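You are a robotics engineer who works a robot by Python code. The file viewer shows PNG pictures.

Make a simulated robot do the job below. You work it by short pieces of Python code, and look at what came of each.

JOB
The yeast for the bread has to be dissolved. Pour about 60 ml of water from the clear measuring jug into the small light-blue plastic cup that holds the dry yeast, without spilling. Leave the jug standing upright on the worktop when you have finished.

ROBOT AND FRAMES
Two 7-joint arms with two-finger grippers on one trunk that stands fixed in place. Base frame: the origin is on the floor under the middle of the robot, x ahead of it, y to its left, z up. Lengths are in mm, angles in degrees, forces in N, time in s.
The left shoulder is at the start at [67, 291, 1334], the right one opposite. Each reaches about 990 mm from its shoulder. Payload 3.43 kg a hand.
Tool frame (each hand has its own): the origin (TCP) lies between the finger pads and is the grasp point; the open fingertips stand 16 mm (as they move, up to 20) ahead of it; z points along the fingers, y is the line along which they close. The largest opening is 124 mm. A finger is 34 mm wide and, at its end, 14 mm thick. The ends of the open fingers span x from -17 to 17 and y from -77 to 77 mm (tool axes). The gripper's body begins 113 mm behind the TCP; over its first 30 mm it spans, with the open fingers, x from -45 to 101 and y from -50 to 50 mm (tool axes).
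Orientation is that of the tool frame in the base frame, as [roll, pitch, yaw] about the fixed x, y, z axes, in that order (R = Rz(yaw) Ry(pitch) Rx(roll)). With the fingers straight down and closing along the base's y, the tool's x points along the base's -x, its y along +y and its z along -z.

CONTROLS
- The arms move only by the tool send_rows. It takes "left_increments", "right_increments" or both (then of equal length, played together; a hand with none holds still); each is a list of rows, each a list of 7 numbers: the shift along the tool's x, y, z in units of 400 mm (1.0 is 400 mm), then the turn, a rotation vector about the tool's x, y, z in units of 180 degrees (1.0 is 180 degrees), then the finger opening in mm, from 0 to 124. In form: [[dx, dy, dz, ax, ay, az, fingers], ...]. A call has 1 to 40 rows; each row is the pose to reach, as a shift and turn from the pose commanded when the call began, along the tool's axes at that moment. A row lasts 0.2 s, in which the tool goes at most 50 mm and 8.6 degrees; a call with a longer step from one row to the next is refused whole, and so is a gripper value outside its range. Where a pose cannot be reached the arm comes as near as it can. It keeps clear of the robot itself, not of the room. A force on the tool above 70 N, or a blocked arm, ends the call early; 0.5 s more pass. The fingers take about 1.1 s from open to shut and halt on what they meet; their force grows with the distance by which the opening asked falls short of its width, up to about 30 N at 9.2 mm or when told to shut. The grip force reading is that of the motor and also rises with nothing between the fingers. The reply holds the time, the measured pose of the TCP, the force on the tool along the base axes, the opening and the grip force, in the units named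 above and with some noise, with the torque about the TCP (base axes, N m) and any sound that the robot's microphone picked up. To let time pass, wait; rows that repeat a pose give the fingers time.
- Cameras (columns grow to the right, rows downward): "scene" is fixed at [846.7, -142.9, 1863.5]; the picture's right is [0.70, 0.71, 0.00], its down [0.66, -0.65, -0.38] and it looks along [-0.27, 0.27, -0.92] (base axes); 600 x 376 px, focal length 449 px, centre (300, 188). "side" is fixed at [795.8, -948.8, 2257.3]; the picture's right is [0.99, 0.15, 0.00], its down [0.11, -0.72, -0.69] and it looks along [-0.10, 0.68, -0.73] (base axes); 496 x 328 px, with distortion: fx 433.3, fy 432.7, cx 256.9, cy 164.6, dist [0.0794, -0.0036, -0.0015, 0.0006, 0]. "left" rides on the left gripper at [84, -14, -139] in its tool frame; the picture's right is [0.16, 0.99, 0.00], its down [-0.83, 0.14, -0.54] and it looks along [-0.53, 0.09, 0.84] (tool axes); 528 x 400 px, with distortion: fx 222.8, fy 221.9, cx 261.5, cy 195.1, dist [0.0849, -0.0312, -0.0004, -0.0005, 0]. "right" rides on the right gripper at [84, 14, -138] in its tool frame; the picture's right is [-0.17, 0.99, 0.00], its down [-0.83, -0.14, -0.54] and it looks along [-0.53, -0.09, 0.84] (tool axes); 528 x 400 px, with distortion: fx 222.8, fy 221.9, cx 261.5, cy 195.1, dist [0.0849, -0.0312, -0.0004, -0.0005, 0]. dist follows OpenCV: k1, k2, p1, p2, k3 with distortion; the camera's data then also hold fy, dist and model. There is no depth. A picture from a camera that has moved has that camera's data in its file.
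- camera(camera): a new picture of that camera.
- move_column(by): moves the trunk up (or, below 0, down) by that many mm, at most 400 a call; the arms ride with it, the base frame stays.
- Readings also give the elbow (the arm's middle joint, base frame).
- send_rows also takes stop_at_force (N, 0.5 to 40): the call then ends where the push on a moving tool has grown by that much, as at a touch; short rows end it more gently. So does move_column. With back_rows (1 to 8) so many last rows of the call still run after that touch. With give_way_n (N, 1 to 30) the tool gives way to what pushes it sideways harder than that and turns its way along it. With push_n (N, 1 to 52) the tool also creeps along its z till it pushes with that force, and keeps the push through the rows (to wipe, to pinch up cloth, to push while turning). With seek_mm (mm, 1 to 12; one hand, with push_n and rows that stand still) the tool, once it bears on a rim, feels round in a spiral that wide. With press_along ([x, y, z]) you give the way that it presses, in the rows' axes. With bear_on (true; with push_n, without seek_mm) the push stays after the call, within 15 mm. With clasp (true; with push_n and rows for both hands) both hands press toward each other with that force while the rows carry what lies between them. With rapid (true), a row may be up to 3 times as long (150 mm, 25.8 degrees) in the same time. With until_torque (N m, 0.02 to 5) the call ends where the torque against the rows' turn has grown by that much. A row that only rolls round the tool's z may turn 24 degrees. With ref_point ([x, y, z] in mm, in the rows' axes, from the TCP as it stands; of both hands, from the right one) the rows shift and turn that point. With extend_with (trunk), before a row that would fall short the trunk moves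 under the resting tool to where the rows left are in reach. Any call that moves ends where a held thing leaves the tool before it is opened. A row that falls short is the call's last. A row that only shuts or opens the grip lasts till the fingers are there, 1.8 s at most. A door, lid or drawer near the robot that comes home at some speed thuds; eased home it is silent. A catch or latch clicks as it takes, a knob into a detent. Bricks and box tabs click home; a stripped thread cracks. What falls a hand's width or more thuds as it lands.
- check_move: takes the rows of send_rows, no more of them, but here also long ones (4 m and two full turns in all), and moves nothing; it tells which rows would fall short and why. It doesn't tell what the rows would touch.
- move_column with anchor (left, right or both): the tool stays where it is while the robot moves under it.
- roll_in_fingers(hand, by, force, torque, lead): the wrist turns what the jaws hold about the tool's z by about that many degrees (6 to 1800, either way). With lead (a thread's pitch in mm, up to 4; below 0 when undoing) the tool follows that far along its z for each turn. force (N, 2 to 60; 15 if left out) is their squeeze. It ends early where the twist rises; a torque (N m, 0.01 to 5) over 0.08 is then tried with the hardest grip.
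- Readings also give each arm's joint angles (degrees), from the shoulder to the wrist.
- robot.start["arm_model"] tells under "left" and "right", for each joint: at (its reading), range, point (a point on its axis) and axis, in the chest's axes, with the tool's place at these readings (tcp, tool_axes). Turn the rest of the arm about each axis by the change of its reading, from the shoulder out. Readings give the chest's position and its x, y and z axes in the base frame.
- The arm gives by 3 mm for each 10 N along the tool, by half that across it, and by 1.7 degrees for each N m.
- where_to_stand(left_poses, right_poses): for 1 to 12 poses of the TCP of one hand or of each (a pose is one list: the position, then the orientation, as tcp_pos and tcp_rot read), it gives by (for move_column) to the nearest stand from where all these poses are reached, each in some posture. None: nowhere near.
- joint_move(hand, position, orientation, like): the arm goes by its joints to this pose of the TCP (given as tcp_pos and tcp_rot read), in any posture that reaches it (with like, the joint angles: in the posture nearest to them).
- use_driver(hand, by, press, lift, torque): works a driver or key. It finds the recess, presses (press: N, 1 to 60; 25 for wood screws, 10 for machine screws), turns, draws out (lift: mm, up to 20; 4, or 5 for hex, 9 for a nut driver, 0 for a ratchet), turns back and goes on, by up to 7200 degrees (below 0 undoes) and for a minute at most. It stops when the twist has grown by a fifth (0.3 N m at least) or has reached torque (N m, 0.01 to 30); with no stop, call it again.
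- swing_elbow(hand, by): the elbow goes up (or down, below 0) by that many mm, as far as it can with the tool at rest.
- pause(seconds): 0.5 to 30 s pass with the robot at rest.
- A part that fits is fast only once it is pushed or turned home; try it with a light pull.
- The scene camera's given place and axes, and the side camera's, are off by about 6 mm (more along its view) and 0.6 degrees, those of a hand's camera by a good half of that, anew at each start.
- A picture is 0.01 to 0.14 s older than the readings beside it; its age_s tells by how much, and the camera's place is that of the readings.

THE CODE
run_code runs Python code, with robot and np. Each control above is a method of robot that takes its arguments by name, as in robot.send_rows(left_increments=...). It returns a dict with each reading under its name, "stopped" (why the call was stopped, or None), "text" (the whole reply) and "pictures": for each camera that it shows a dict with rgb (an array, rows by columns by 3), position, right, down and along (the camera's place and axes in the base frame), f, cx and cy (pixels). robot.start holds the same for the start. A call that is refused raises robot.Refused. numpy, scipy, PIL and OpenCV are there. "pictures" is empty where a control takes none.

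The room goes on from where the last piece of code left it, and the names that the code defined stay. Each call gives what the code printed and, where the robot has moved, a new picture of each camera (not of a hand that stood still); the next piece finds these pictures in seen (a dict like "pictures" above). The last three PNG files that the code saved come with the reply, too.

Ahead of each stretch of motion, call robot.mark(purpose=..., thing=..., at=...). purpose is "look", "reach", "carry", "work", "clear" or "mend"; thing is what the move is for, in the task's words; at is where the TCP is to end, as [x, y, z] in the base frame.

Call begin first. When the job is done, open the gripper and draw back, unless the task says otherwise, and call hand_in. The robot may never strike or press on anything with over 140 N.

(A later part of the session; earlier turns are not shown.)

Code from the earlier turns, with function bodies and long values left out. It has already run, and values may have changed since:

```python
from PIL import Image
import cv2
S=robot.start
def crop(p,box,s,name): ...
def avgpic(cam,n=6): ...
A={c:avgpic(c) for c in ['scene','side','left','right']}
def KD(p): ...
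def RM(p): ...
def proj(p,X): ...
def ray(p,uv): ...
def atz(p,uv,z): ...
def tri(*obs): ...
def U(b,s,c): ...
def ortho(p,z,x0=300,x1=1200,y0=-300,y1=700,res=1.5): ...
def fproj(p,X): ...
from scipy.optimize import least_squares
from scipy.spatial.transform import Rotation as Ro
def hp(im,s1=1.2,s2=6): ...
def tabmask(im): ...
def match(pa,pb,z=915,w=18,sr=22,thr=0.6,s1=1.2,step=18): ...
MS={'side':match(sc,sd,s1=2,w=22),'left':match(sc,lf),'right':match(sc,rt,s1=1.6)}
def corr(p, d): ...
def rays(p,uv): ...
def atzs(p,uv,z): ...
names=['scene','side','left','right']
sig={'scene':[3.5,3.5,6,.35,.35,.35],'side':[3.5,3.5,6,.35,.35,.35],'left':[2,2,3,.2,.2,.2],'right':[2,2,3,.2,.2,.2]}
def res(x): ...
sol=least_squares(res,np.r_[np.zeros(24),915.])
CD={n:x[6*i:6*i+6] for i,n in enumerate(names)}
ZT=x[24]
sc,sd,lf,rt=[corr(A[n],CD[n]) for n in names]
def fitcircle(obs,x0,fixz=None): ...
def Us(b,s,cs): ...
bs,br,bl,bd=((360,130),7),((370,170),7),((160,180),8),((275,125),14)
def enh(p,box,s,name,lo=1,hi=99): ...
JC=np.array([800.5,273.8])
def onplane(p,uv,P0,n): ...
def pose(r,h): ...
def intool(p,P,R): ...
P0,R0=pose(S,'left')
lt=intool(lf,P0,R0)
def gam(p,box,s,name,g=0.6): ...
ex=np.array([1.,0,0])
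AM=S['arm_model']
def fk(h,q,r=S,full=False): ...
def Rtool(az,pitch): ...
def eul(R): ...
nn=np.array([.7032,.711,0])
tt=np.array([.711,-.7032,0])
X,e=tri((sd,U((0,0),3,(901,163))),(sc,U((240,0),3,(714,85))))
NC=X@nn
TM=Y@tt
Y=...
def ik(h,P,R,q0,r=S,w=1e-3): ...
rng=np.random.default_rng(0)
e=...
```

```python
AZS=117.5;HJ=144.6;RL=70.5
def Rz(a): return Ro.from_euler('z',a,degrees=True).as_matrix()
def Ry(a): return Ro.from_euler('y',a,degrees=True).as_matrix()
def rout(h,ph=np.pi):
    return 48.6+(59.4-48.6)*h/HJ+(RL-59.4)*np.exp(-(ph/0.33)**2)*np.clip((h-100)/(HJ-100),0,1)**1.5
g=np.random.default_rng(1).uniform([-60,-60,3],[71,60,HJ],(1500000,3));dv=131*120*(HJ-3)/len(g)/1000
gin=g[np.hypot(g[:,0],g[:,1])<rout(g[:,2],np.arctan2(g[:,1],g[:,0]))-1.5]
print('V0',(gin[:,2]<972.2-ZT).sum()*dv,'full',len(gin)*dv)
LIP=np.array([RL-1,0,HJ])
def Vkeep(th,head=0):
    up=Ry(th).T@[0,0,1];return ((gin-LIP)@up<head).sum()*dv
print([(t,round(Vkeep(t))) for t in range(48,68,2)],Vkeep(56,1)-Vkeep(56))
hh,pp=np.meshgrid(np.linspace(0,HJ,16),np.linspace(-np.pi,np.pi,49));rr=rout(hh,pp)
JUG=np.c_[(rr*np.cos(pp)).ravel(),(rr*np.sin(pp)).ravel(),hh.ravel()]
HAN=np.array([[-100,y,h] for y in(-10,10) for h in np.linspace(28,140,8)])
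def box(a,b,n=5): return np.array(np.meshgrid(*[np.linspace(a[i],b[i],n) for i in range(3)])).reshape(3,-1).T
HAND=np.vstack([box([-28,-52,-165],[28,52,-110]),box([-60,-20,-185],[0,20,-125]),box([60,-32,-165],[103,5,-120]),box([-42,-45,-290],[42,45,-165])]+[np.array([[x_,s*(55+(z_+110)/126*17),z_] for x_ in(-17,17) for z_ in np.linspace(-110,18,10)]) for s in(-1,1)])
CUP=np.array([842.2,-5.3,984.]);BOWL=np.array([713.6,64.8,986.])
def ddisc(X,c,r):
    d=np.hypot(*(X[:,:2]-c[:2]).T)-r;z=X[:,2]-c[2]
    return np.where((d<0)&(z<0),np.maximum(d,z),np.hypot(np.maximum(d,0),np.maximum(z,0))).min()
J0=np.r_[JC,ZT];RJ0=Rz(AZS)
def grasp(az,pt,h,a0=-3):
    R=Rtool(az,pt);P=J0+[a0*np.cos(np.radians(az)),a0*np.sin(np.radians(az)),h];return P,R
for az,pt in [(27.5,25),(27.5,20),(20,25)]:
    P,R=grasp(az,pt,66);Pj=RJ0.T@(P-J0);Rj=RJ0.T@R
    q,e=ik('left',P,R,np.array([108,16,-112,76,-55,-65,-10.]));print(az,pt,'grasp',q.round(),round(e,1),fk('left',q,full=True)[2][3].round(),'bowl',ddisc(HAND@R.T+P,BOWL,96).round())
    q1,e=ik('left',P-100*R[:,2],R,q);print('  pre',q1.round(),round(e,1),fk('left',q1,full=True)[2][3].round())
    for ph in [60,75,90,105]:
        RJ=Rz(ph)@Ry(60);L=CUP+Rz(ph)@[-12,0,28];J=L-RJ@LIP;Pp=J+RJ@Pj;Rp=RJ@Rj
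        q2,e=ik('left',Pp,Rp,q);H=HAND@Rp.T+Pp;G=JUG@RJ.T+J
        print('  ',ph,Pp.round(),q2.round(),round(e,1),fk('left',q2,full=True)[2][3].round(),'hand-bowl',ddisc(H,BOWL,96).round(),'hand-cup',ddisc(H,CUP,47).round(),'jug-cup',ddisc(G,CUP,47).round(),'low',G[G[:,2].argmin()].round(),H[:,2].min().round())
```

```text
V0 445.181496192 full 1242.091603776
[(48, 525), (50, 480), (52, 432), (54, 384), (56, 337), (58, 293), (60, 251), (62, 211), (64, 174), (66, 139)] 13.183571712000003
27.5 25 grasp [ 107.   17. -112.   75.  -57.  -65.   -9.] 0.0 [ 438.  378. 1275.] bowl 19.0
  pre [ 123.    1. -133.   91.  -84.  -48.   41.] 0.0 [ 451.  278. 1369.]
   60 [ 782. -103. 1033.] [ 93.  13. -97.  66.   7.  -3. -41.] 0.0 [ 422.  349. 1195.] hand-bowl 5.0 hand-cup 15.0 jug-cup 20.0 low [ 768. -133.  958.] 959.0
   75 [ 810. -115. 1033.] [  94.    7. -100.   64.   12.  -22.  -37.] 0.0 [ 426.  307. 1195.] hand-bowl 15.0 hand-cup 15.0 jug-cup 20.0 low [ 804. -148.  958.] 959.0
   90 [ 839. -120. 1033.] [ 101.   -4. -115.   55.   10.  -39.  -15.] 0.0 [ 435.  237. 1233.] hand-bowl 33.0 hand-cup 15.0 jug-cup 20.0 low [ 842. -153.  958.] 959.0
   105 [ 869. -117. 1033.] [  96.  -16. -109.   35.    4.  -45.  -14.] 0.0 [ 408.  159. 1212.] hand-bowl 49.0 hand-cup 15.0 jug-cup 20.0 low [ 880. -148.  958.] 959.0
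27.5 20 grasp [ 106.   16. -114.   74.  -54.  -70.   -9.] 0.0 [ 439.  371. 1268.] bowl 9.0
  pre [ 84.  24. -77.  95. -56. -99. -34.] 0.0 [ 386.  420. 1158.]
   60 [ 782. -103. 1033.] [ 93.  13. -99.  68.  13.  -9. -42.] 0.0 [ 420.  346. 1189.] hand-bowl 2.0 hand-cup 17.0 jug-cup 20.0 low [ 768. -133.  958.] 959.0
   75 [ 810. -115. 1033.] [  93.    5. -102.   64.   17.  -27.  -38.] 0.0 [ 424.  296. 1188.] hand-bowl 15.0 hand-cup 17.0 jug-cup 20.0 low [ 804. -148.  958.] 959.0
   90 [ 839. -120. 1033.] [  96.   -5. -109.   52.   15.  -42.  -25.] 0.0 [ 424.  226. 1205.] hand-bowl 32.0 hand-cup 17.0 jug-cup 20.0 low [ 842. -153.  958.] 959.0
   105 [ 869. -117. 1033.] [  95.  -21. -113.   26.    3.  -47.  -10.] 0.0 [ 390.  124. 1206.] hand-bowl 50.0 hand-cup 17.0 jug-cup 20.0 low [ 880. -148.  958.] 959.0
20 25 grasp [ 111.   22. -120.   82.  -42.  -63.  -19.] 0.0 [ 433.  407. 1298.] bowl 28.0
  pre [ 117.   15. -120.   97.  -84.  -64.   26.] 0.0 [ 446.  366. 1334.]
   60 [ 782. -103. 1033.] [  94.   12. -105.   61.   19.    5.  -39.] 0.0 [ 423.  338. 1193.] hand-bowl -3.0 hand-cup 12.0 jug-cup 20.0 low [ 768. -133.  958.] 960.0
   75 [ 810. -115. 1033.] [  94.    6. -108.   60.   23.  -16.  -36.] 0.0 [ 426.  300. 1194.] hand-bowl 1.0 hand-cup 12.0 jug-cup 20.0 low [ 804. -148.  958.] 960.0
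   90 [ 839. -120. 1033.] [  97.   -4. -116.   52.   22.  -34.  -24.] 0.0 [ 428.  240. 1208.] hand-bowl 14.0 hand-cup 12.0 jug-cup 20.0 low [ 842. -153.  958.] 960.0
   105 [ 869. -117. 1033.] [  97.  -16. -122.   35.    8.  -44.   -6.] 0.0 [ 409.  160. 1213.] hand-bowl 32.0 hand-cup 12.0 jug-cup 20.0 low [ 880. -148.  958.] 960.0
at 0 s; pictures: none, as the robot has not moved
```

```python
print(proj(sd,S['right_elbow'])*3,proj(sd,S['left_elbow'])*3)
qs=np.array(S['left_joint angles'])
PG,RG=grasp(27.5,25,66)
def ikj(P,R,q0,j,val):
    rg=np.array(AM['left']['range'])
    def f(q):
        p,Q=fk('left',q);return np.r_[p-P,np.degrees(Ro.from_matrix(Q@R.T).as_rotvec())*3,q[j]-val]
    s=least_squares(f,q0,bounds=(rg[:,0],rg[:,1]));return s.x,np.linalg.norm(s.fun)
for az,pt,back,up in [(27.5,30,105,55),(20,32,105,60),(15,32,105,65),(10,35,105,70)]:
    R=Rtool(az,pt);P=PG+Rz(az)@[-back,0,up]
    for q5 in [-76,-65]:
        q,e=ikj(P,R,np.array([125,10,-135,92,-70,-45,20.]),4,q5)
        print(az,pt,P.round(),q.round(),round(e,2))
        for s in np.linspace(0,1,7):
            p,Q,pts,ax=fk('left',qs+(q-qs)*s,full=True)
            if q5==-76 or s==1: print('    ',p.round(),'el',pts[3].round(),(pts[3]@nn).round(),(pts[3]@tt).round(),'ext',(pts[3]@nn+60*abs(ax[3]@nn)+58*np.sqrt(1-(ax[3]@nn)**2)).round(),'w5',pts[4].round(),(pts[4]@nn).round(),'w6',pts[5].round(),(pts[5]@nn).round())
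```

```text
[[160.65 425.07]] [[541.8 -33.1]]
27.5 30 [ 705.  224. 1032.] [ 131.   -2. -139.   96.  -76.  -37.   42.] 0.0
     [ 517.  297. 1235.] el [ 310.  496. 1554.] 570.0 -129.0 ext 652.0 w5 [ 477.  276. 1547.] 531.0 w6 [ 517.  297. 1480.] 575.0
     [ 558.  308. 1188.] el [ 343.  460. 1545.] 568.0 -79.0 ext 650.0 w5 [ 502.  238. 1496.] 523.0 w6 [ 536.  264. 1429.] 565.0
     [ 596.  315. 1148.] el [ 374.  422. 1529.] 562.0 -31.0 ext 644.0 w5 [ 519.  203. 1442.] 509.0 w6 [ 548.  233. 1374.] 551.0
     [ 632.  312. 1113.] el [ 399.  382. 1508.] 553.0 15.0 ext 635.0 w5 [ 527.  169. 1386.] 490.0 w6 [ 551.  204. 1318.] 533.0
     [ 663.  297. 1083.] el [ 420.  342. 1482.] 538.0 58.0 ext 621.0 w5 [ 526.  137. 1329.] 467.0 w6 [ 547.  176. 1262.] 510.0
     [ 688.  268. 1057.] el [ 434.  301. 1452.] 519.0 97.0 ext 602.0 w5 [ 516.  107. 1272.] 439.0 w6 [ 535.  150. 1207.] 483.0
     [ 705.  224. 1032.] el [ 442.  260. 1420.] 496.0 131.0 ext 579.0 w5 [ 499.   80. 1218.] 407.0 w6 [ 516.  126. 1155.] 453.0
27.5 30 [ 705.  224. 1032.] [ 135.   -7. -147.   98.  -69.  -32.   46.] 3.92
     [ 705.  224. 1033.] el [ 432.  230. 1442.] 467.0 146.0 ext 550.0 w5 [ 493.   81. 1217.] 404.0 w6 [ 517.  127. 1157.] 454.0
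20 32 [ 699.  237. 1037.] [ 128.   12. -128.  103.  -76.  -49.   27.] 0.0
     [ 517.  297. 1235.] el [ 310.  496. 1554.] 570.0 -129.0 ext 652.0 w5 [ 477.  276. 1547.] 531.0 w6 [ 517.  297. 1480.] 575.0
     [ 561.  311. 1190.] el [ 339.  473. 1538.] 575.0 -92.0 ext 656.0 w5 [ 498.  250. 1499.] 528.0 w6 [ 532.  273. 1430.] 568.0
     [ 601.  318. 1150.] el [ 367.  450. 1518.] 578.0 -56.0 ext 659.0 w5 [ 512.  225. 1449.] 520.0 w6 [ 540.  250. 1378.] 557.0
     [ 637.  315. 1116.] el [ 391.  426. 1494.] 578.0 -21.0 ext 658.0 w5 [ 519.  201. 1397.] 508.0 w6 [ 541.  228. 1324.] 542.0
     [ 667.  301. 1087.] el [ 412.  401. 1467.] 575.0 11.0 ext 655.0 w5 [ 519.  178. 1344.] 491.0 w6 [ 536.  206. 1271.] 523.0
     [ 688.  275. 1061.] el [ 429.  376. 1436.] 569.0 41.0 ext 649.0 w5 [ 512.  155. 1292.] 470.0 w6 [ 523.  185. 1218.] 499.0
     [ 699.  237. 1037.] el [ 442.  351. 1403.] 560.0 68.0 ext 639.0 w5 [ 498.  134. 1241.] 445.0 w6 [ 504.  165. 1167.] 472.0
20 32 [ 699.  237. 1037.] [ 136.    3. -143.  104.  -65.  -42.   35.] 0.0
     [ 699.  237. 1037.] el [ 435.  294. 1451.] 514.0 102.0 ext 598.0 w5 [ 488.  127. 1236.] 434.0 w6 [ 504.  165. 1167.] 472.0
15 32 [ 696.  245. 1042.] [ 121.   24. -116.  107.  -76.  -58.   12.] 0.0
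     [ 517.  297. 1235.] el [ 310.  496. 1554.] 570.0 -129.0 ext 652.0 w5 [ 477.  276. 1547.] 531.0 w6 [ 517.  297. 1480.] 575.0
     [ 563.  310. 1189.] el [ 338.  484. 1530.] 582.0 -100.0 ext 662.0 w5 [ 496.  259. 1499.] 533.0 w6 [ 529.  279. 1429.] 571.0
     [ 606.  315. 1148.] el [ 363.  472. 1503.] 591.0 -74.0 ext 670.0 w5 [ 509.  242. 1450.] 530.0 w6 [ 536.  261. 1377.] 563.0
     [ 642.  310. 1114.] el [ 386.  460. 1472.] 598.0 -49.0 ext 675.0 w5 [ 515.  226. 1400.] 523.0 w6 [ 536.  244. 1325.] 550.0
     [ 670.  297. 1085.] el [ 404.  447. 1438.] 602.0 -27.0 ext 678.0 w5 [ 516.  210. 1350.] 512.0 w6 [ 529.  226. 1272.] 533.0
     [ 689.  275. 1061.] el [ 419.  434. 1402.] 604.0 -8.0 ext 677.0 w5 [ 510.  194. 1300.] 496.0 w6 [ 515.  209. 1221.] 511.0
     [ 696.  245. 1042.] el [ 429.  421. 1363.] 601.0 9.0 ext 672.0 w5 [ 498.  178. 1251.] 477.0 w6 [ 496.  191. 1172.] 485.0
15 32 [ 696.  245. 1042.] [ 132.   14. -135.  108.  -65.  -50.   21.] 0.0
     [ 696.  245. 1042.] el [ 433.  366. 1431.] 565.0 50.0 ext 646.0 w5 [ 489.  167. 1248.] 462.0 w6 [ 496.  191. 1172.] 485.0
10 35 [ 694.  254. 1047.] [101.  36. -84. 109. -76. -65. -19.] 0.0
     [ 517.  297. 1235.] el [ 310.  496. 1554.] 570.0 -129.0 ext 652.0 w5 [ 477.  276. 1547.] 531.0 w6 [ 517.  297. 1480.] 575.0
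     [ 565.  291. 1186.] el [ 342.  495. 1513.] 593.0 -105.0 ext 672.0 w5 [ 495.  265. 1499.] 536.0 w6 [ 528.  279. 1428.] 570.0
     [ 608.  279. 1143.] el [ 367.  495. 1467.] 610.0 -87.0 ext 685.0 w5 [ 507.  257. 1451.] 539.0 w6 [ 533.  263. 1375.] 561.0
     [ 644.  265. 1108.] el [ 384.  495. 1418.] 622.0 -75.0 ext 692.0 w5 [ 513.  250. 1403.] 539.0 w6 [ 531.  248. 1325.] 550.0
     [ 670.  253. 1081.] el [ 394.  495. 1366.] 628.0 -68.0 ext 692.0 w5 [ 515.  246. 1356.] 537.0 w6 [ 524.  236. 1277.] 537.0
     [ 688.  249. 1061.] el [ 394.  495. 1314.] 629.0 -67.0 ext 690.0 w5 [ 511.  244. 1309.] 533.0 w6 [ 513.  227. 1231.] 522.0
     [ 694.  254. 1047.] el [ 387.  495. 1263.] 624.0 -73.0 ext 692.0 w5 [ 504.  244. 1264.] 528.0 w6 [ 497.  219. 1188.] 505.0
10 35 [ 694.  254. 1047.] [ 121.   32. -113.  110.  -65.  -56.   -6.] 0.0
     [ 694.  254. 1047.] el [ 408.  470. 1365.] 621.0 -40.0 ext 688.0 w5 [ 496.  226. 1268.] 510.0 w6 [ 497.  219. 1188.] 505.0
at 0 s; pictures: none, as the robot has not moved
```

```python
R=Rtool(22,31);P=PG+Rz(25)@[-105,0,58]
q,e=ikj(P,R,np.array([125,10,-135,92,-70,-45,20.]),4,-71);print(P,q,e)
robot.mark(purpose='reach',thing='clear measuring jug',at=PG.round().tolist())
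r=robot.joint_move(hand='left',position=P.tolist(),orientation=eul(R).tolist(),like=q.tolist())
print(r['text']);CP,CR=P.copy(),R.copy()
```

```text
[ 702.68  228.04 1035.45] [ 132.4     2.89 -139.12  101.28  -71.    -42.01   36.33] 3.477481967935946e-13
time_s: 3.7
left_tcp_pos: [702.1, 227.2, 1035.7]
left_tcp_rot: [-179.7, -59.0, 21.9]
left_ft_force: [-0.6, 0.3, 0.2]
left_wrist_torque: [0.01, 0.0, 0.03]
left_width: 124.2
left_gripper_force: 0.1
left_joint angles: [131.2, 4.1, -137.2, 100.9, -72.7, -42.9, 35.4]
left_elbow: [441.3, 299.8, 1423.8]
right_tcp_pos: [420.8, -103.2, 1284.4]
right_tcp_rot: [-179.9, 0.0, -180.0]
right_ft_force: [-0.1, -0.1, 1.0]
right_wrist_torque: [-0.01, 0.01, 0.0]
right_width: 124.1
right_gripper_force: 0.0
right_joint angles: [169.3, 16.8, -109.9, 113.2, -65.3, 47.3, -172.4]
right_elbow: [290.1, -372.9, 1638.2]
trunk travel left (down, up): [-487.0, 104.0]
chest position: [48.3, -0.3, 1342.8]
chest axes: [[0.9129, 0.0, -0.4081], [0.0, 1.0, 0.0], [0.4081, 0.0, 0.9129]]
at 4 s; pictures: scene, left, side
```

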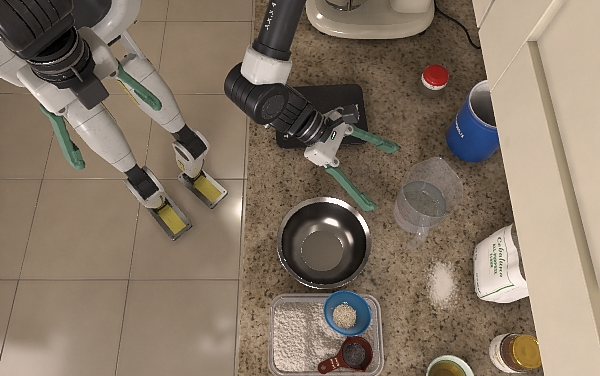

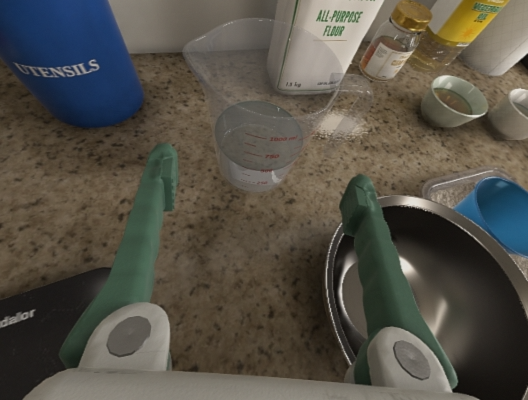

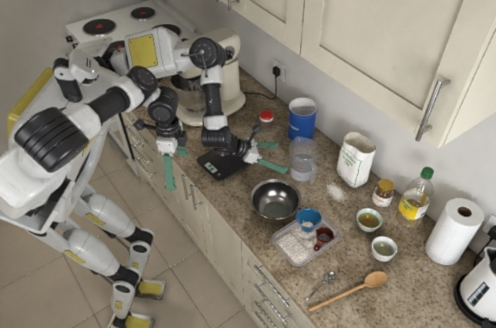

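```python
A['left2']=avgpic('left');sc2=avgpic('scene',3)
MS['left2']=match(sc,corr(A['left2'],CD['left']),z=ZT,thr=0.7);print(len(MS['left2']),np.median([m[3] for m in MS['left2']],0))
def res(x):
    C={n:corr(A[n],x[6*i:6*i+6]) for i,n in enumerate(names)};z=x[24];r=[]
    for k in A:
        if k.startswith('left'): C[k]=corr(A[k],x[12:18])
    for k,v in MS.items():
        X=atzs(C['scene'],[m[0] for m in v],z);e=((fproj(C[k],X)-np.array([m[1] for m in v]))/0.5).ravel()
        r.append(np.sign(e)*np.sqrt(2*(np.sqrt(1+e*e)-1)))
    for i,n in enumerate(names): r.append(x[6*i:6*i+6]/sig[n])
    return np.concatenate(r)
sol=least_squares(res,sol.x);x=sol.x
print(x[:24].reshape(4,6),x[24],np.std(sol.fun))
CD={n:x[6*i:6*i+6] for i,n in enumerate(names)};ZT=x[24]
sc,sd,lf,rt=[corr(A[n],CD[n]) for n in names];l2=corr(A['left2'],CD['left'])
def circ(c,r,n=90): a=np.linspace(0,2*np.pi,n);return np.c_[c[0]+r*np.cos(a),c[1]+r*np.sin(a),np.full(n,c[2])]
def over(p,box,s,name,sets,g=1):
    im=np.array(Image.fromarray((255*(p['rgb']/255.)**g).astype(np.uint8)).crop(box).resize(((box[2]-box[0])*s,(box[3]-box[1])*s),Image.BICUBIC))
    for X,col in zip(sets,[(255,0,0),(0,255,0),(255,255,0),(0,255,255),(255,0,255)]*4):
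        for u in (fproj(p,X)-box[:2])*s:
            if np.abs(u).max()<5000: cv2.circle(im,(int(u[0]),int(u[1])),1,col,-1)
    Image.fromarray(im).save(name)
pa=np.linspace(-np.pi,np.pi,90);RIM=np.c_[rout(HJ,pa)*np.cos(pa),rout(HJ,pa)*np.sin(pa),np.full(90,HJ)]
over(l2,(170,0,400,210),5,'a.png',[RIM@RJ0.T+J0,circ([*JC,972.2],51.7),circ([*JC,913],48.7)])
P1,R1=pose(r,'left')
over(corr(sc2,CD['scene']),(290,110,420,230),8,'b.png',[np.array([[x_,y_,16] for x_ in np.linspace(-17,17,9) for y_ in(-77,-63,63,77)])@R1.T+P1])
over(l2,(420,150,528,280),8,'c.png',[circ(CUP,44.5)])
```

```text
51 [-0.65 -3.02  0.  ]
[[-2.34  1.67 -0.84  0.14 -0.42 -0.24]
 [-3.25  0.28 -0.31  0.19  0.04 -0.19]
 [-2.39  0.56  2.82  0.01 -0.21  0.22]
 [ 1.25 -1.59 -2.23 -0.34 -0.19  0.11]] 912.2812309252628 0.42175970174389854
at 4 s; pictures: a.png, b.png, c.png
```

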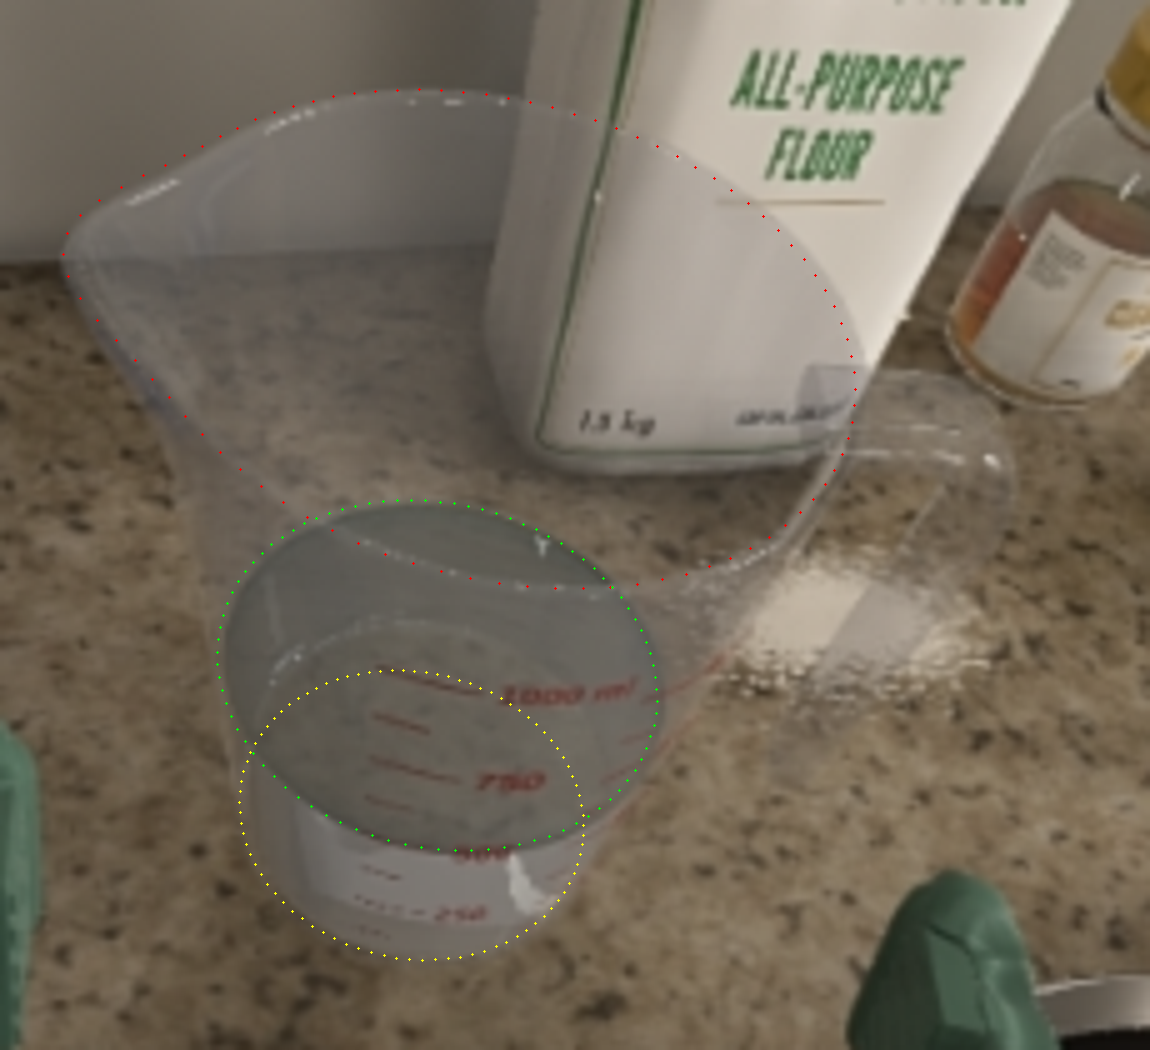

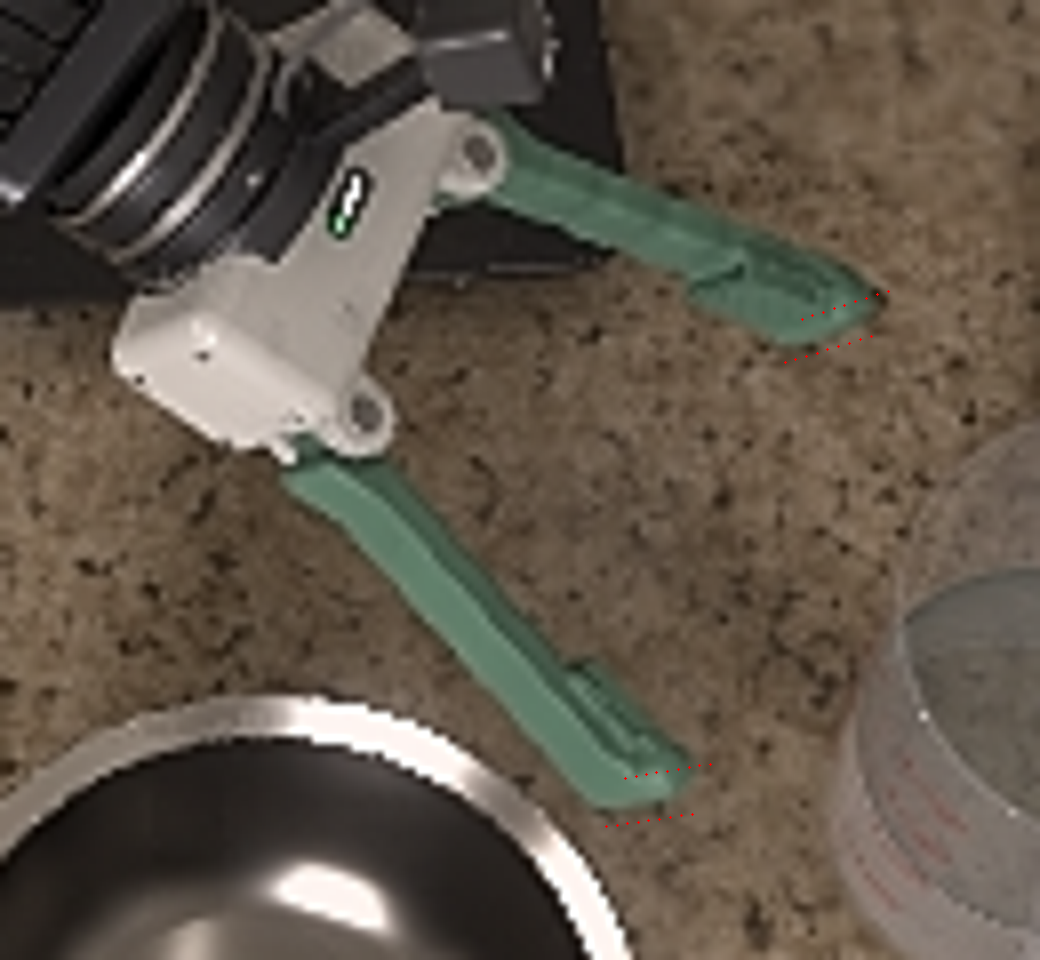

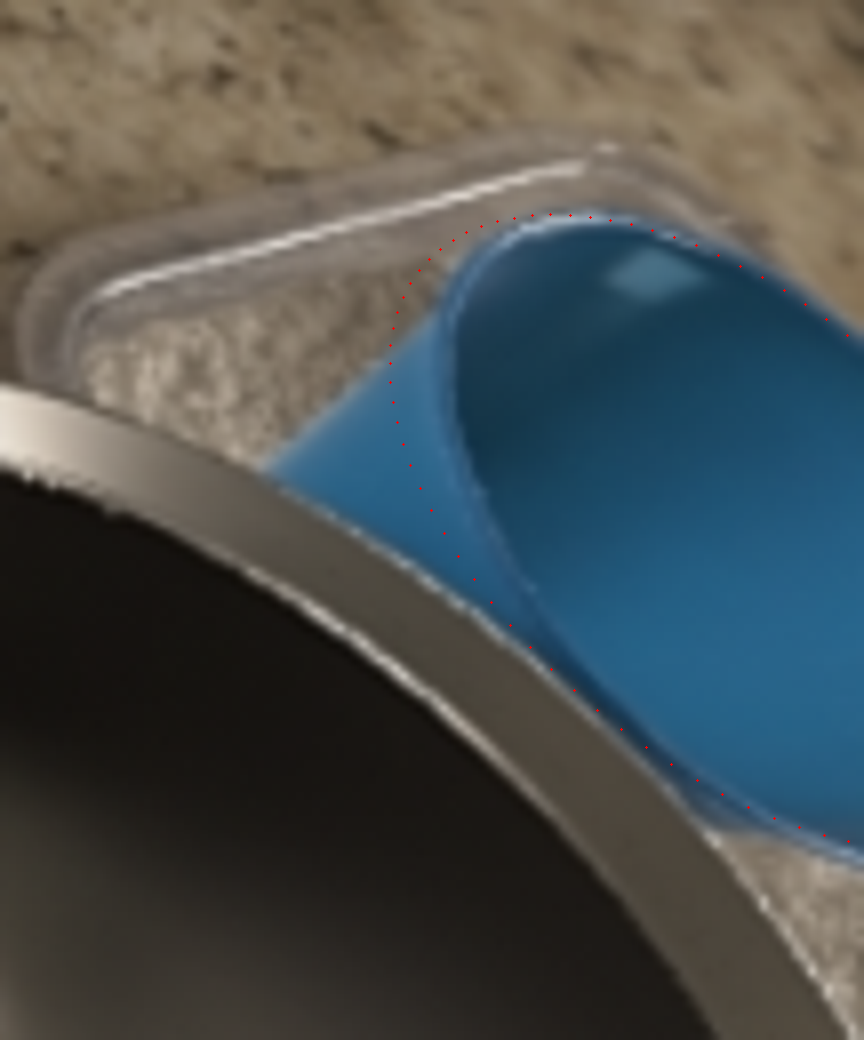

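```python
l2raw=intool(A['left2'],P1,R1);l1raw=intool(A['left'],P0,R0);print(l2raw['position'],l1raw['position'])
def blob(p,c,rad,dark=True):
    gI=p['rgb'].astype(float).mean(2);yy,xx=np.mgrid[:gI.shape[0],:gI.shape[1]];m=np.hypot(xx+.5-c[0],yy+.5-c[1])<rad
    t=(np.percentile(gI[m],15)+np.percentile(gI[m],85))/2;k=m&(gI<t);return np.array([xx[k].mean()+.5,yy[k].mean()+.5])
pvL,pvR=U((40,120),3,(268,648)),U((40,120),3,(1115,720))
spL,spR=U((290,110),8,(480,153)),U((290,110),8,(365,412))
def res2(x):
    t=corr(l2raw,x[12:18]);s_=corr(A['scene'],x[:6]);px,py,pz=x[25:28]
    Q=np.array([[px,-py,pz],[px,py,pz]])
    return np.r_[res(x),((fproj(t,Q)-[pvL,pvR])/2).ravel(),((fproj(s_,Q@R1.T+P1)-[spL,spR])/0.5).ravel()]
sol2=least_squares(res2,np.r_[sol.x,22,34,-109]);x=sol2.x
print(x[:24].reshape(4,6),x[24:],sol2.fun[-8:])
CD={n:x[6*i:6*i+6] for i,n in enumerate(names)};ZT=x[24]
sc,sd,lf,rt=[corr(A[n],CD[n]) for n in names];l2=corr(A['left2'],CD['left']);b2=((170,0),5)
print('rim',fitcircle([(sc,Us(*bs,[(294,380),(298,430),(319,486),(397,570),(480,604),(560,609),(650,570),(708,495),(721,430),(712,370)])),
 (l2,Us(*b2,[(420,88),(520,97),(858,380),(840,470),(770,548),(600,592),(455,573),(362,543)])),
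 (rt,Us(*br,[(378,620),(420,550),(500,500),(530,727),(600,712),(680,672)]))],[800,274,1055,55]))
print('water',fitcircle([(sc,Us(*bs,[(305,405),(350,370),(420,355),(500,376),(570,435),(605,520),(590,600),(520,665),(430,680),(340,645),(280,575),(260,500)])),
 (l2,Us(*b2,[(420,502),(300,530),(222,650),(280,778),(380,837),(480,853),(590,820),(660,700),(600,578),(520,523)])),
 (rt,Us(*br,[(250,465),(290,395),(370,340),(470,320),(540,340),(566,385),(530,455),(450,508),(360,531)]))],[800,274,970,50]))
X,e=tri((sc,U(*bs,(555,190))),(l2,U(*b2,(63,255))));print('spout',X,e)
aa=Rz(27.5)@[1,0,0]
for c,off in [((943,487),10),((905,550),10),((870,587),10),((830,645),10),((770,760),10),((1015,480),-10),((990,590),-10),((800,790),-10),((880,370),10),((900,460),-10)]:
    print(c,RJ0.T@(onplane(l2,U(*b2,c),J0+aa*off,aa)-J0))
cupobs=[(sc,Us((260,260),7,[(443,350),(480,260),(590,210),(700,250),(780,395),(740,490),(630,536),(500,480)])),
 (rt,Us((240,180),7,[(447,535),(480,590),(560,614),(630,588),(660,530),(630,475)])),
 (lf,Us((10,130),7,[(499,675),(530,620),(590,603),(540,755),(620,810),(700,828)])),
 (l2,Us((420,150),8,[(435,370),(460,262),(580,213),(720,247),(850,328),(460,520),(530,645)])),
 (sd,Us((240,110),6,[(336,645),(410,588),(491,648),(360,605),(465,605)]))]
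def rc(x):
    Q=(np.vstack([atzs(p,uv,x[2]) for p,uv in cupobs])-x[:3])@Rz(x[5]);return (np.hypot(Q[:,0]/x[3],Q[:,1]/x[4])-1)*44
s=least_squares(rc,[842,-5,984,47,42,0]);CE=s.x;print('cup',s.x,s.fun.round(1))
```

```text
[  83.48  -14.66 -137.47] [  84.03  -14.45 -138.3 ]
[[-1.9   2.67 -0.27  0.15 -0.42 -0.23]
 [-2.8   0.84 -0.52  0.2   0.03 -0.18]
 [-2.    0.49  4.3   0.01 -0.17  0.24]
 [ 1.2  -1.61 -0.9  -0.34 -0.19  0.12]] [ 910.79   15.14   37.74 -104.51] [ 0.77 -0.02  0.85  0.21 -0.47  0.45  0.17  0.85]
rim (array([ 799.42,  271.9 , 1056.  ,   59.11]), array([-0.1, -0.1,  0. ,  0.2, -0.1,  0.2, -0.8, -0.7, -0.2,  0.5,  1.2,  1.4, -0.9, -0.9,  0. , -0.5, -1.2, -0.8, -1.2,  2.1,  2.5,  1.4,  0.6,
       -2.8,  0. ]))
water (array([800.84, 272.65, 971.1 ,  51.5 ]), array([-0.7,  0.5,  1.1,  0.5, -0.1,  0.1,  0. ,  0.2,  1. ,  0.9,  0.5,  1.1,  0.6,  0.4, -0. , -0.5, -0.7, -0.1, -0.1, -0. , -0.8,  0.4,  0.7,
       -2.2, -0.6,  0.2,  0.5,  0.5, -1.4, -1.8,  0.1,  0. ]))
spout [ 766.87  335.31 1054.48] [array([ 0., -0.]), array([0., 0.])]
(943, 487) [-95.67 -10.   112.95]
(905, 550) [-96.35 -10.    96.79]
(870, 587) [-93.98 -10.    85.91]
(830, 645) [-93.36 -10.    67.33]
(770, 760) [-97.12 -10.    22.33]
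(1015, 480) [-94.81  10.   131.49]
(990, 590) [-105.6    10.    106.43]
(800, 790) [-96.86  10.    36.31]
(880, 370) [-70.57 -10.   135.34]
(900, 460) [-72.22  10.   133.09]
cup [841.27  -6.39 983.92  46.84  41.72  15.04] [-0.1 -1.  -0.1 -0.7 -0.2 -1.  -0.3 -0.   0.3 -1.7 -0.2 -0.4 -0.8 -0.2  0.3  0.2  1.   0.2  1.2  0.9 -1.2 -0.  -0.2 -0.1  0.4  0.7  1.7 -0.9  1.7
  0.1 -1.1  0.9]
at 4 s; pictures: none, as the robot has not moved
```

```python
t=corr(l2raw,CD['left']);print(onplane(t,U((120,135),11,(480,92)),ex*17,ex),onplane(t,U((325,165),11,(410,105)),ex*17,ex))
JC=np.array([800.3,272.4]);J0=np.r_[JC,911.];AZS=117.8;RJ0=Rz(AZS)
PG,RG=grasp(27.8,25,66,a0=-2)
def mkrows(poses,w):
    ws=np.broadcast_to(w,len(poses))
    return [np.r_[CR.T@(P-CP)/400,Ro.from_matrix(CR.T@R).as_rotvec()/np.pi,w_].tolist() for (P,R),w_ in zip(poses,ws)]
def go(poses,w,**k):
    global CP,CR
    r=robot.send_rows(left_increments=mkrows(poses,w),**k)
    if r['stopped']: print('STOPPED',r['stopped']);CP,CR=pose(r,'left')
    else: CP,CR=poses[-1][0].copy(),poses[-1][1].copy()
    return r
def sm(s): s=np.clip(s,0,1);return s*s*(3-2*s)
def slerp(Ra,Rb,s): return Ra@Ro.from_rotvec(Ro.from_matrix(Ra.T@Rb).as_rotvec()*s).as_matrix()
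def show(r): print('\n'.join(l for l in r['text'].split('\n') if not l.startswith(('right','trunk','chest axes'))))
yl=RG[:,1];poses=[]
for s in np.arange(1,11)/10:
    d=CP-PG;lat=yl*(d@yl)
    poses.append((PG+(d-lat)*(1-sm(s))+lat*(1-sm(s/0.6)),slerp(CR,RG,sm(s/0.8))))
print(robot.check_move(left_increments=mkrows(poses,124))['text'])
```

```text
[ 17.   -71.82  13.18] [17.   70.22 14.26]
every row is in reach
at 4 s; pictures: scene, side
```

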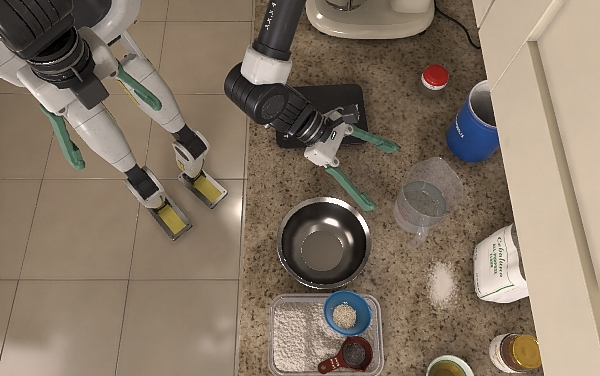

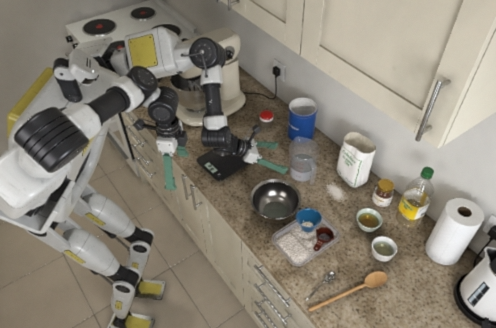

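```python
robot.mark(purpose='reach',thing='clear measuring jug',at=PG.round().tolist())
r=go(poses,124);show(r);print(PG)
l3=corr(avgpic('left',4),CD['left'])
over(l3,(60,0,500,330),3,'a.png',[RIM@RJ0.T+J0,circ([*JC,971.2],51.5),circ([*JC,912],48.7)])
```

```text
time_s: 6.2
left_tcp_pos: [798.1, 271.4, 977.1]
left_tcp_rot: [-180.0, -65.0, 27.8]
left_ft_force: [-0.7, 0.6, -0.3]
left_wrist_torque: [-0.02, -0.03, 0.0]
left_width: 124.2
left_gripper_force: 0.1
left_joint angles: [112.8, 11.5, -124.1, 73.3, -60.7, -56.9, 4.6]
left_elbow: [450.5, 342.3, 1305.8]
left joints allow a turn about the tool's z of: [190.0, -360.0]
chest position: [49.7, -0.5, 1341.7]
[798.53 271.47 977.  ]
at 6 s; pictures: scene, left, side, a.png
```

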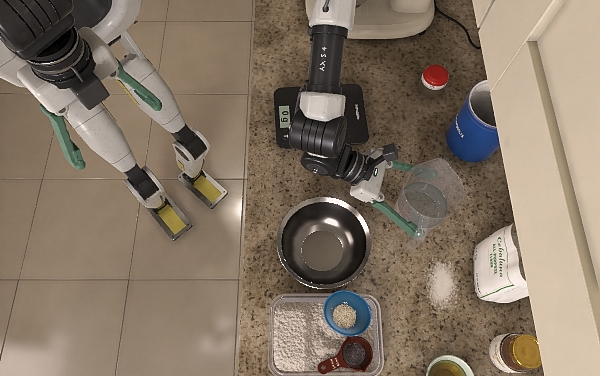

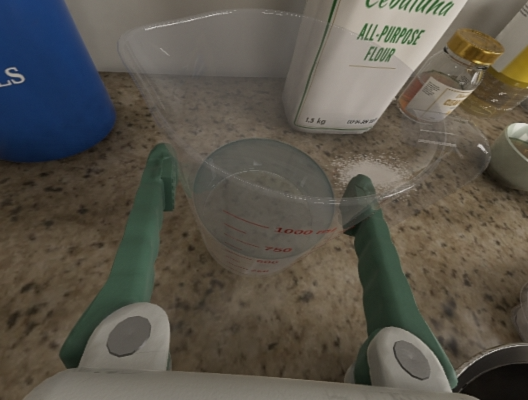

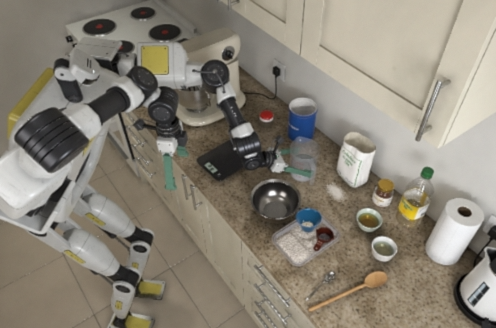

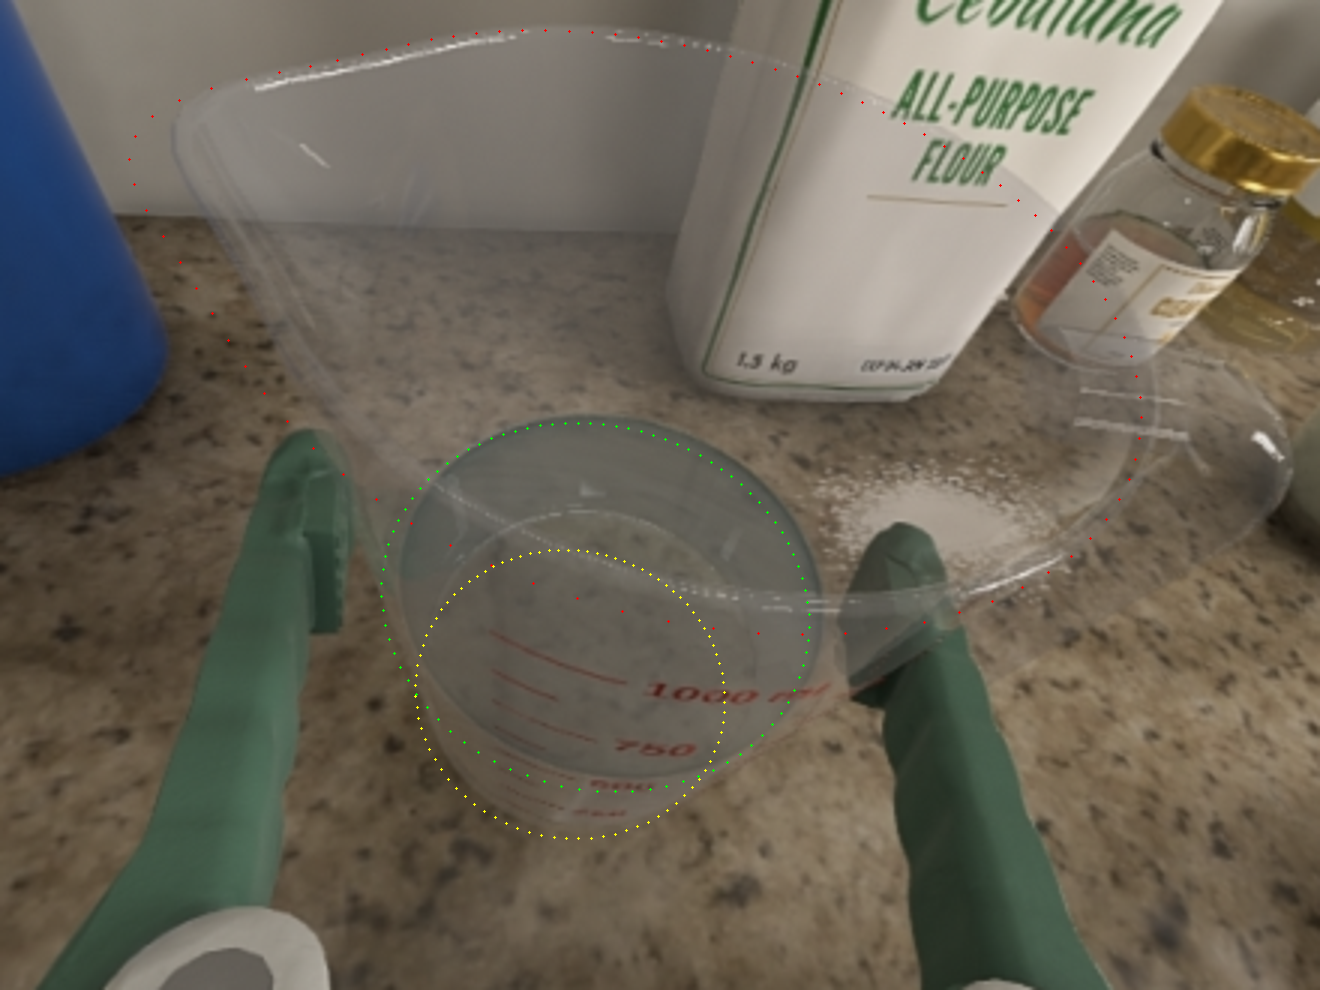

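```python
A['left3']=avgpic('left',8);sc3=corr(avgpic('scene',4),CD['scene'])
MS['left3']=match(sc,corr(A['left3'],CD['left']),z=ZT,thr=0.7,w=14,step=12);print(len(MS['left3']),np.median([m[3] for m in MS['left3']],0))
b3=((60,0),3)
w3=Us(*b3,[(580,414),(480,440),(415,510),(399,570),(440,690),(530,757),(630,779),(740,750),(805,675),(825,600),(790,500),(700,437)])
r3=Us(*b3,[(560,24),(700,42),(830,80),(1040,203),(1160,410),(1080,555),(950,600),(820,612),(690,595),(560,550)])
print(fitcircle([(l3,w3)],[800,272,971,51],fixz=971.2));print(fitcircle([(l3,r3)],[800,272,1055,59],fixz=1055.5))
im=np.hstack([sc['rgb'][140:260,380:480],sc3['rgb'][140:260,380:480]]);Image.fromarray(im).resize((1400,840),Image.BICUBIC).save('a.png')
print(intool(A['left3'],*pose(r,'left'))['position'])
```

```text
67 [ 1.4  -0.85  0.  ]
(array([805.95, 271.16, 971.2 ,  52.5 ]), array([-0.8, -0.1, -0.4, -0. ,  0.6,  0.5,  0.4, -0.4, -1.7, -0.2,  2.1, -0. ,  0. ]))
(array([ 804.53,  271.24, 1055.5 ,   59.6 ]), array([ 1. , -0.2, -0.5, -0.6,  0.5,  0.8,  0. ,  0.1, -0.2, -0.8,  0. ]))
[  83.82  -13.14 -136.84]
at 6 s; pictures: a.png
```

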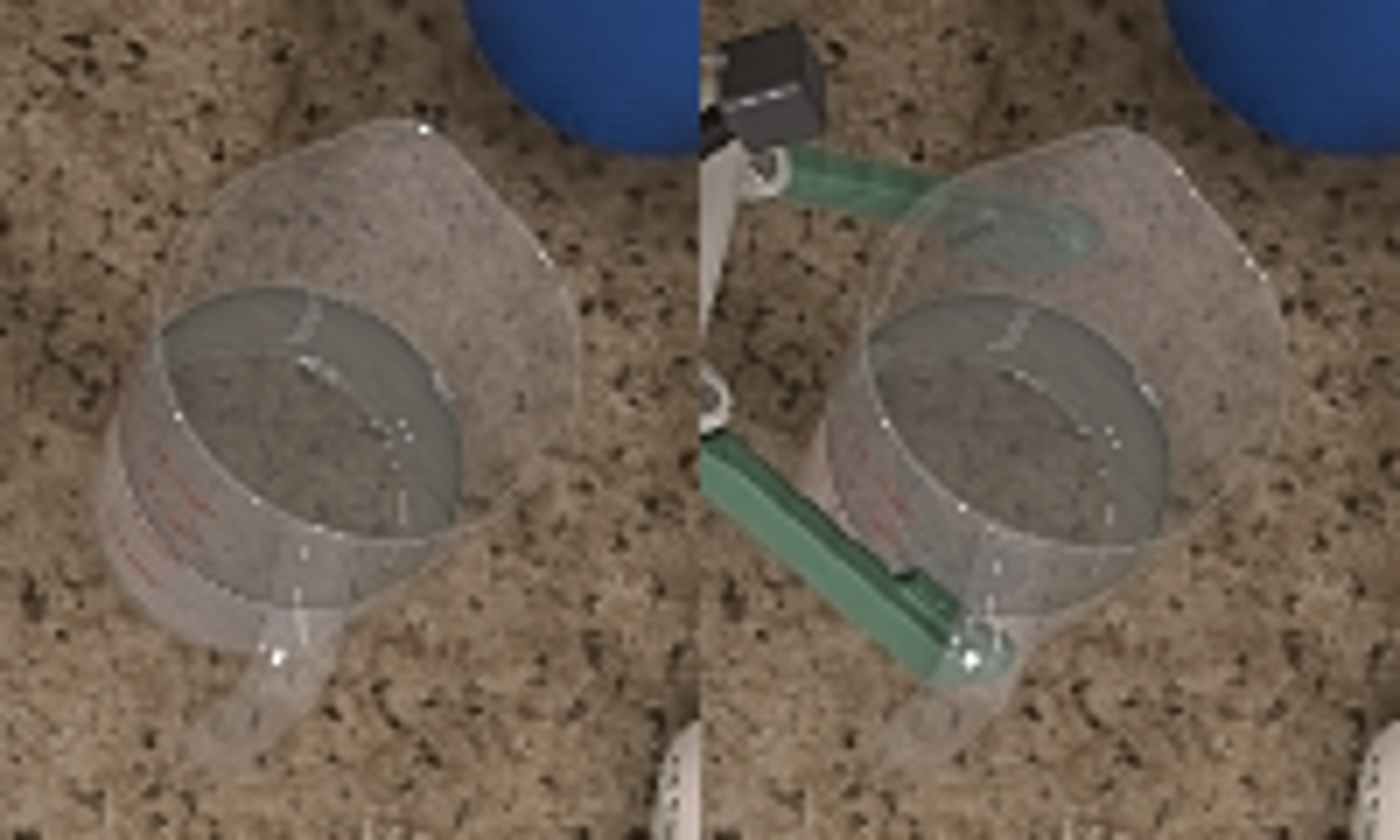

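```python
robot.mark(purpose='reach',thing='clear measuring jug',at=PG.round().tolist())
r=go([(CP,CR)]*3,[116,108,85]);show(r)
l4=corr(avgpic('left',6),CD['left']);sc4=corr(avgpic('scene',4),CD['scene'])
crop(l4,(60,0,500,330),3,'a.png')
im=np.hstack([sc3['rgb'][140:260,380:480],sc4['rgb'][140:260,380:480]]);Image.fromarray(im).resize((1400,840),Image.BICUBIC).save('b.png')
```

```text
time_s: 7.1
left_tcp_pos: [798.0, 271.6, 977.4]
left_tcp_rot: [-180.0, -65.1, 27.8]
left_ft_force: [0.4, 1.0, 0.9]
left_mean force: [0.03, 0.3, 0.26]
left_wrist_torque: [0.0, 0.0, -0.01]
left_width: 123.1
left_gripper_force: 28.8
left_joint angles: [112.8, 11.6, -124.2, 73.4, -60.6, -57.0, 4.6]
left_elbow: [450.5, 342.3, 1305.8]
left joints allow a turn about the tool's z of: [190.0, -360.0]
chest position: [49.5, -0.7, 1341.7]
at 7 s; pictures: scene, side, a.png, b.png
```

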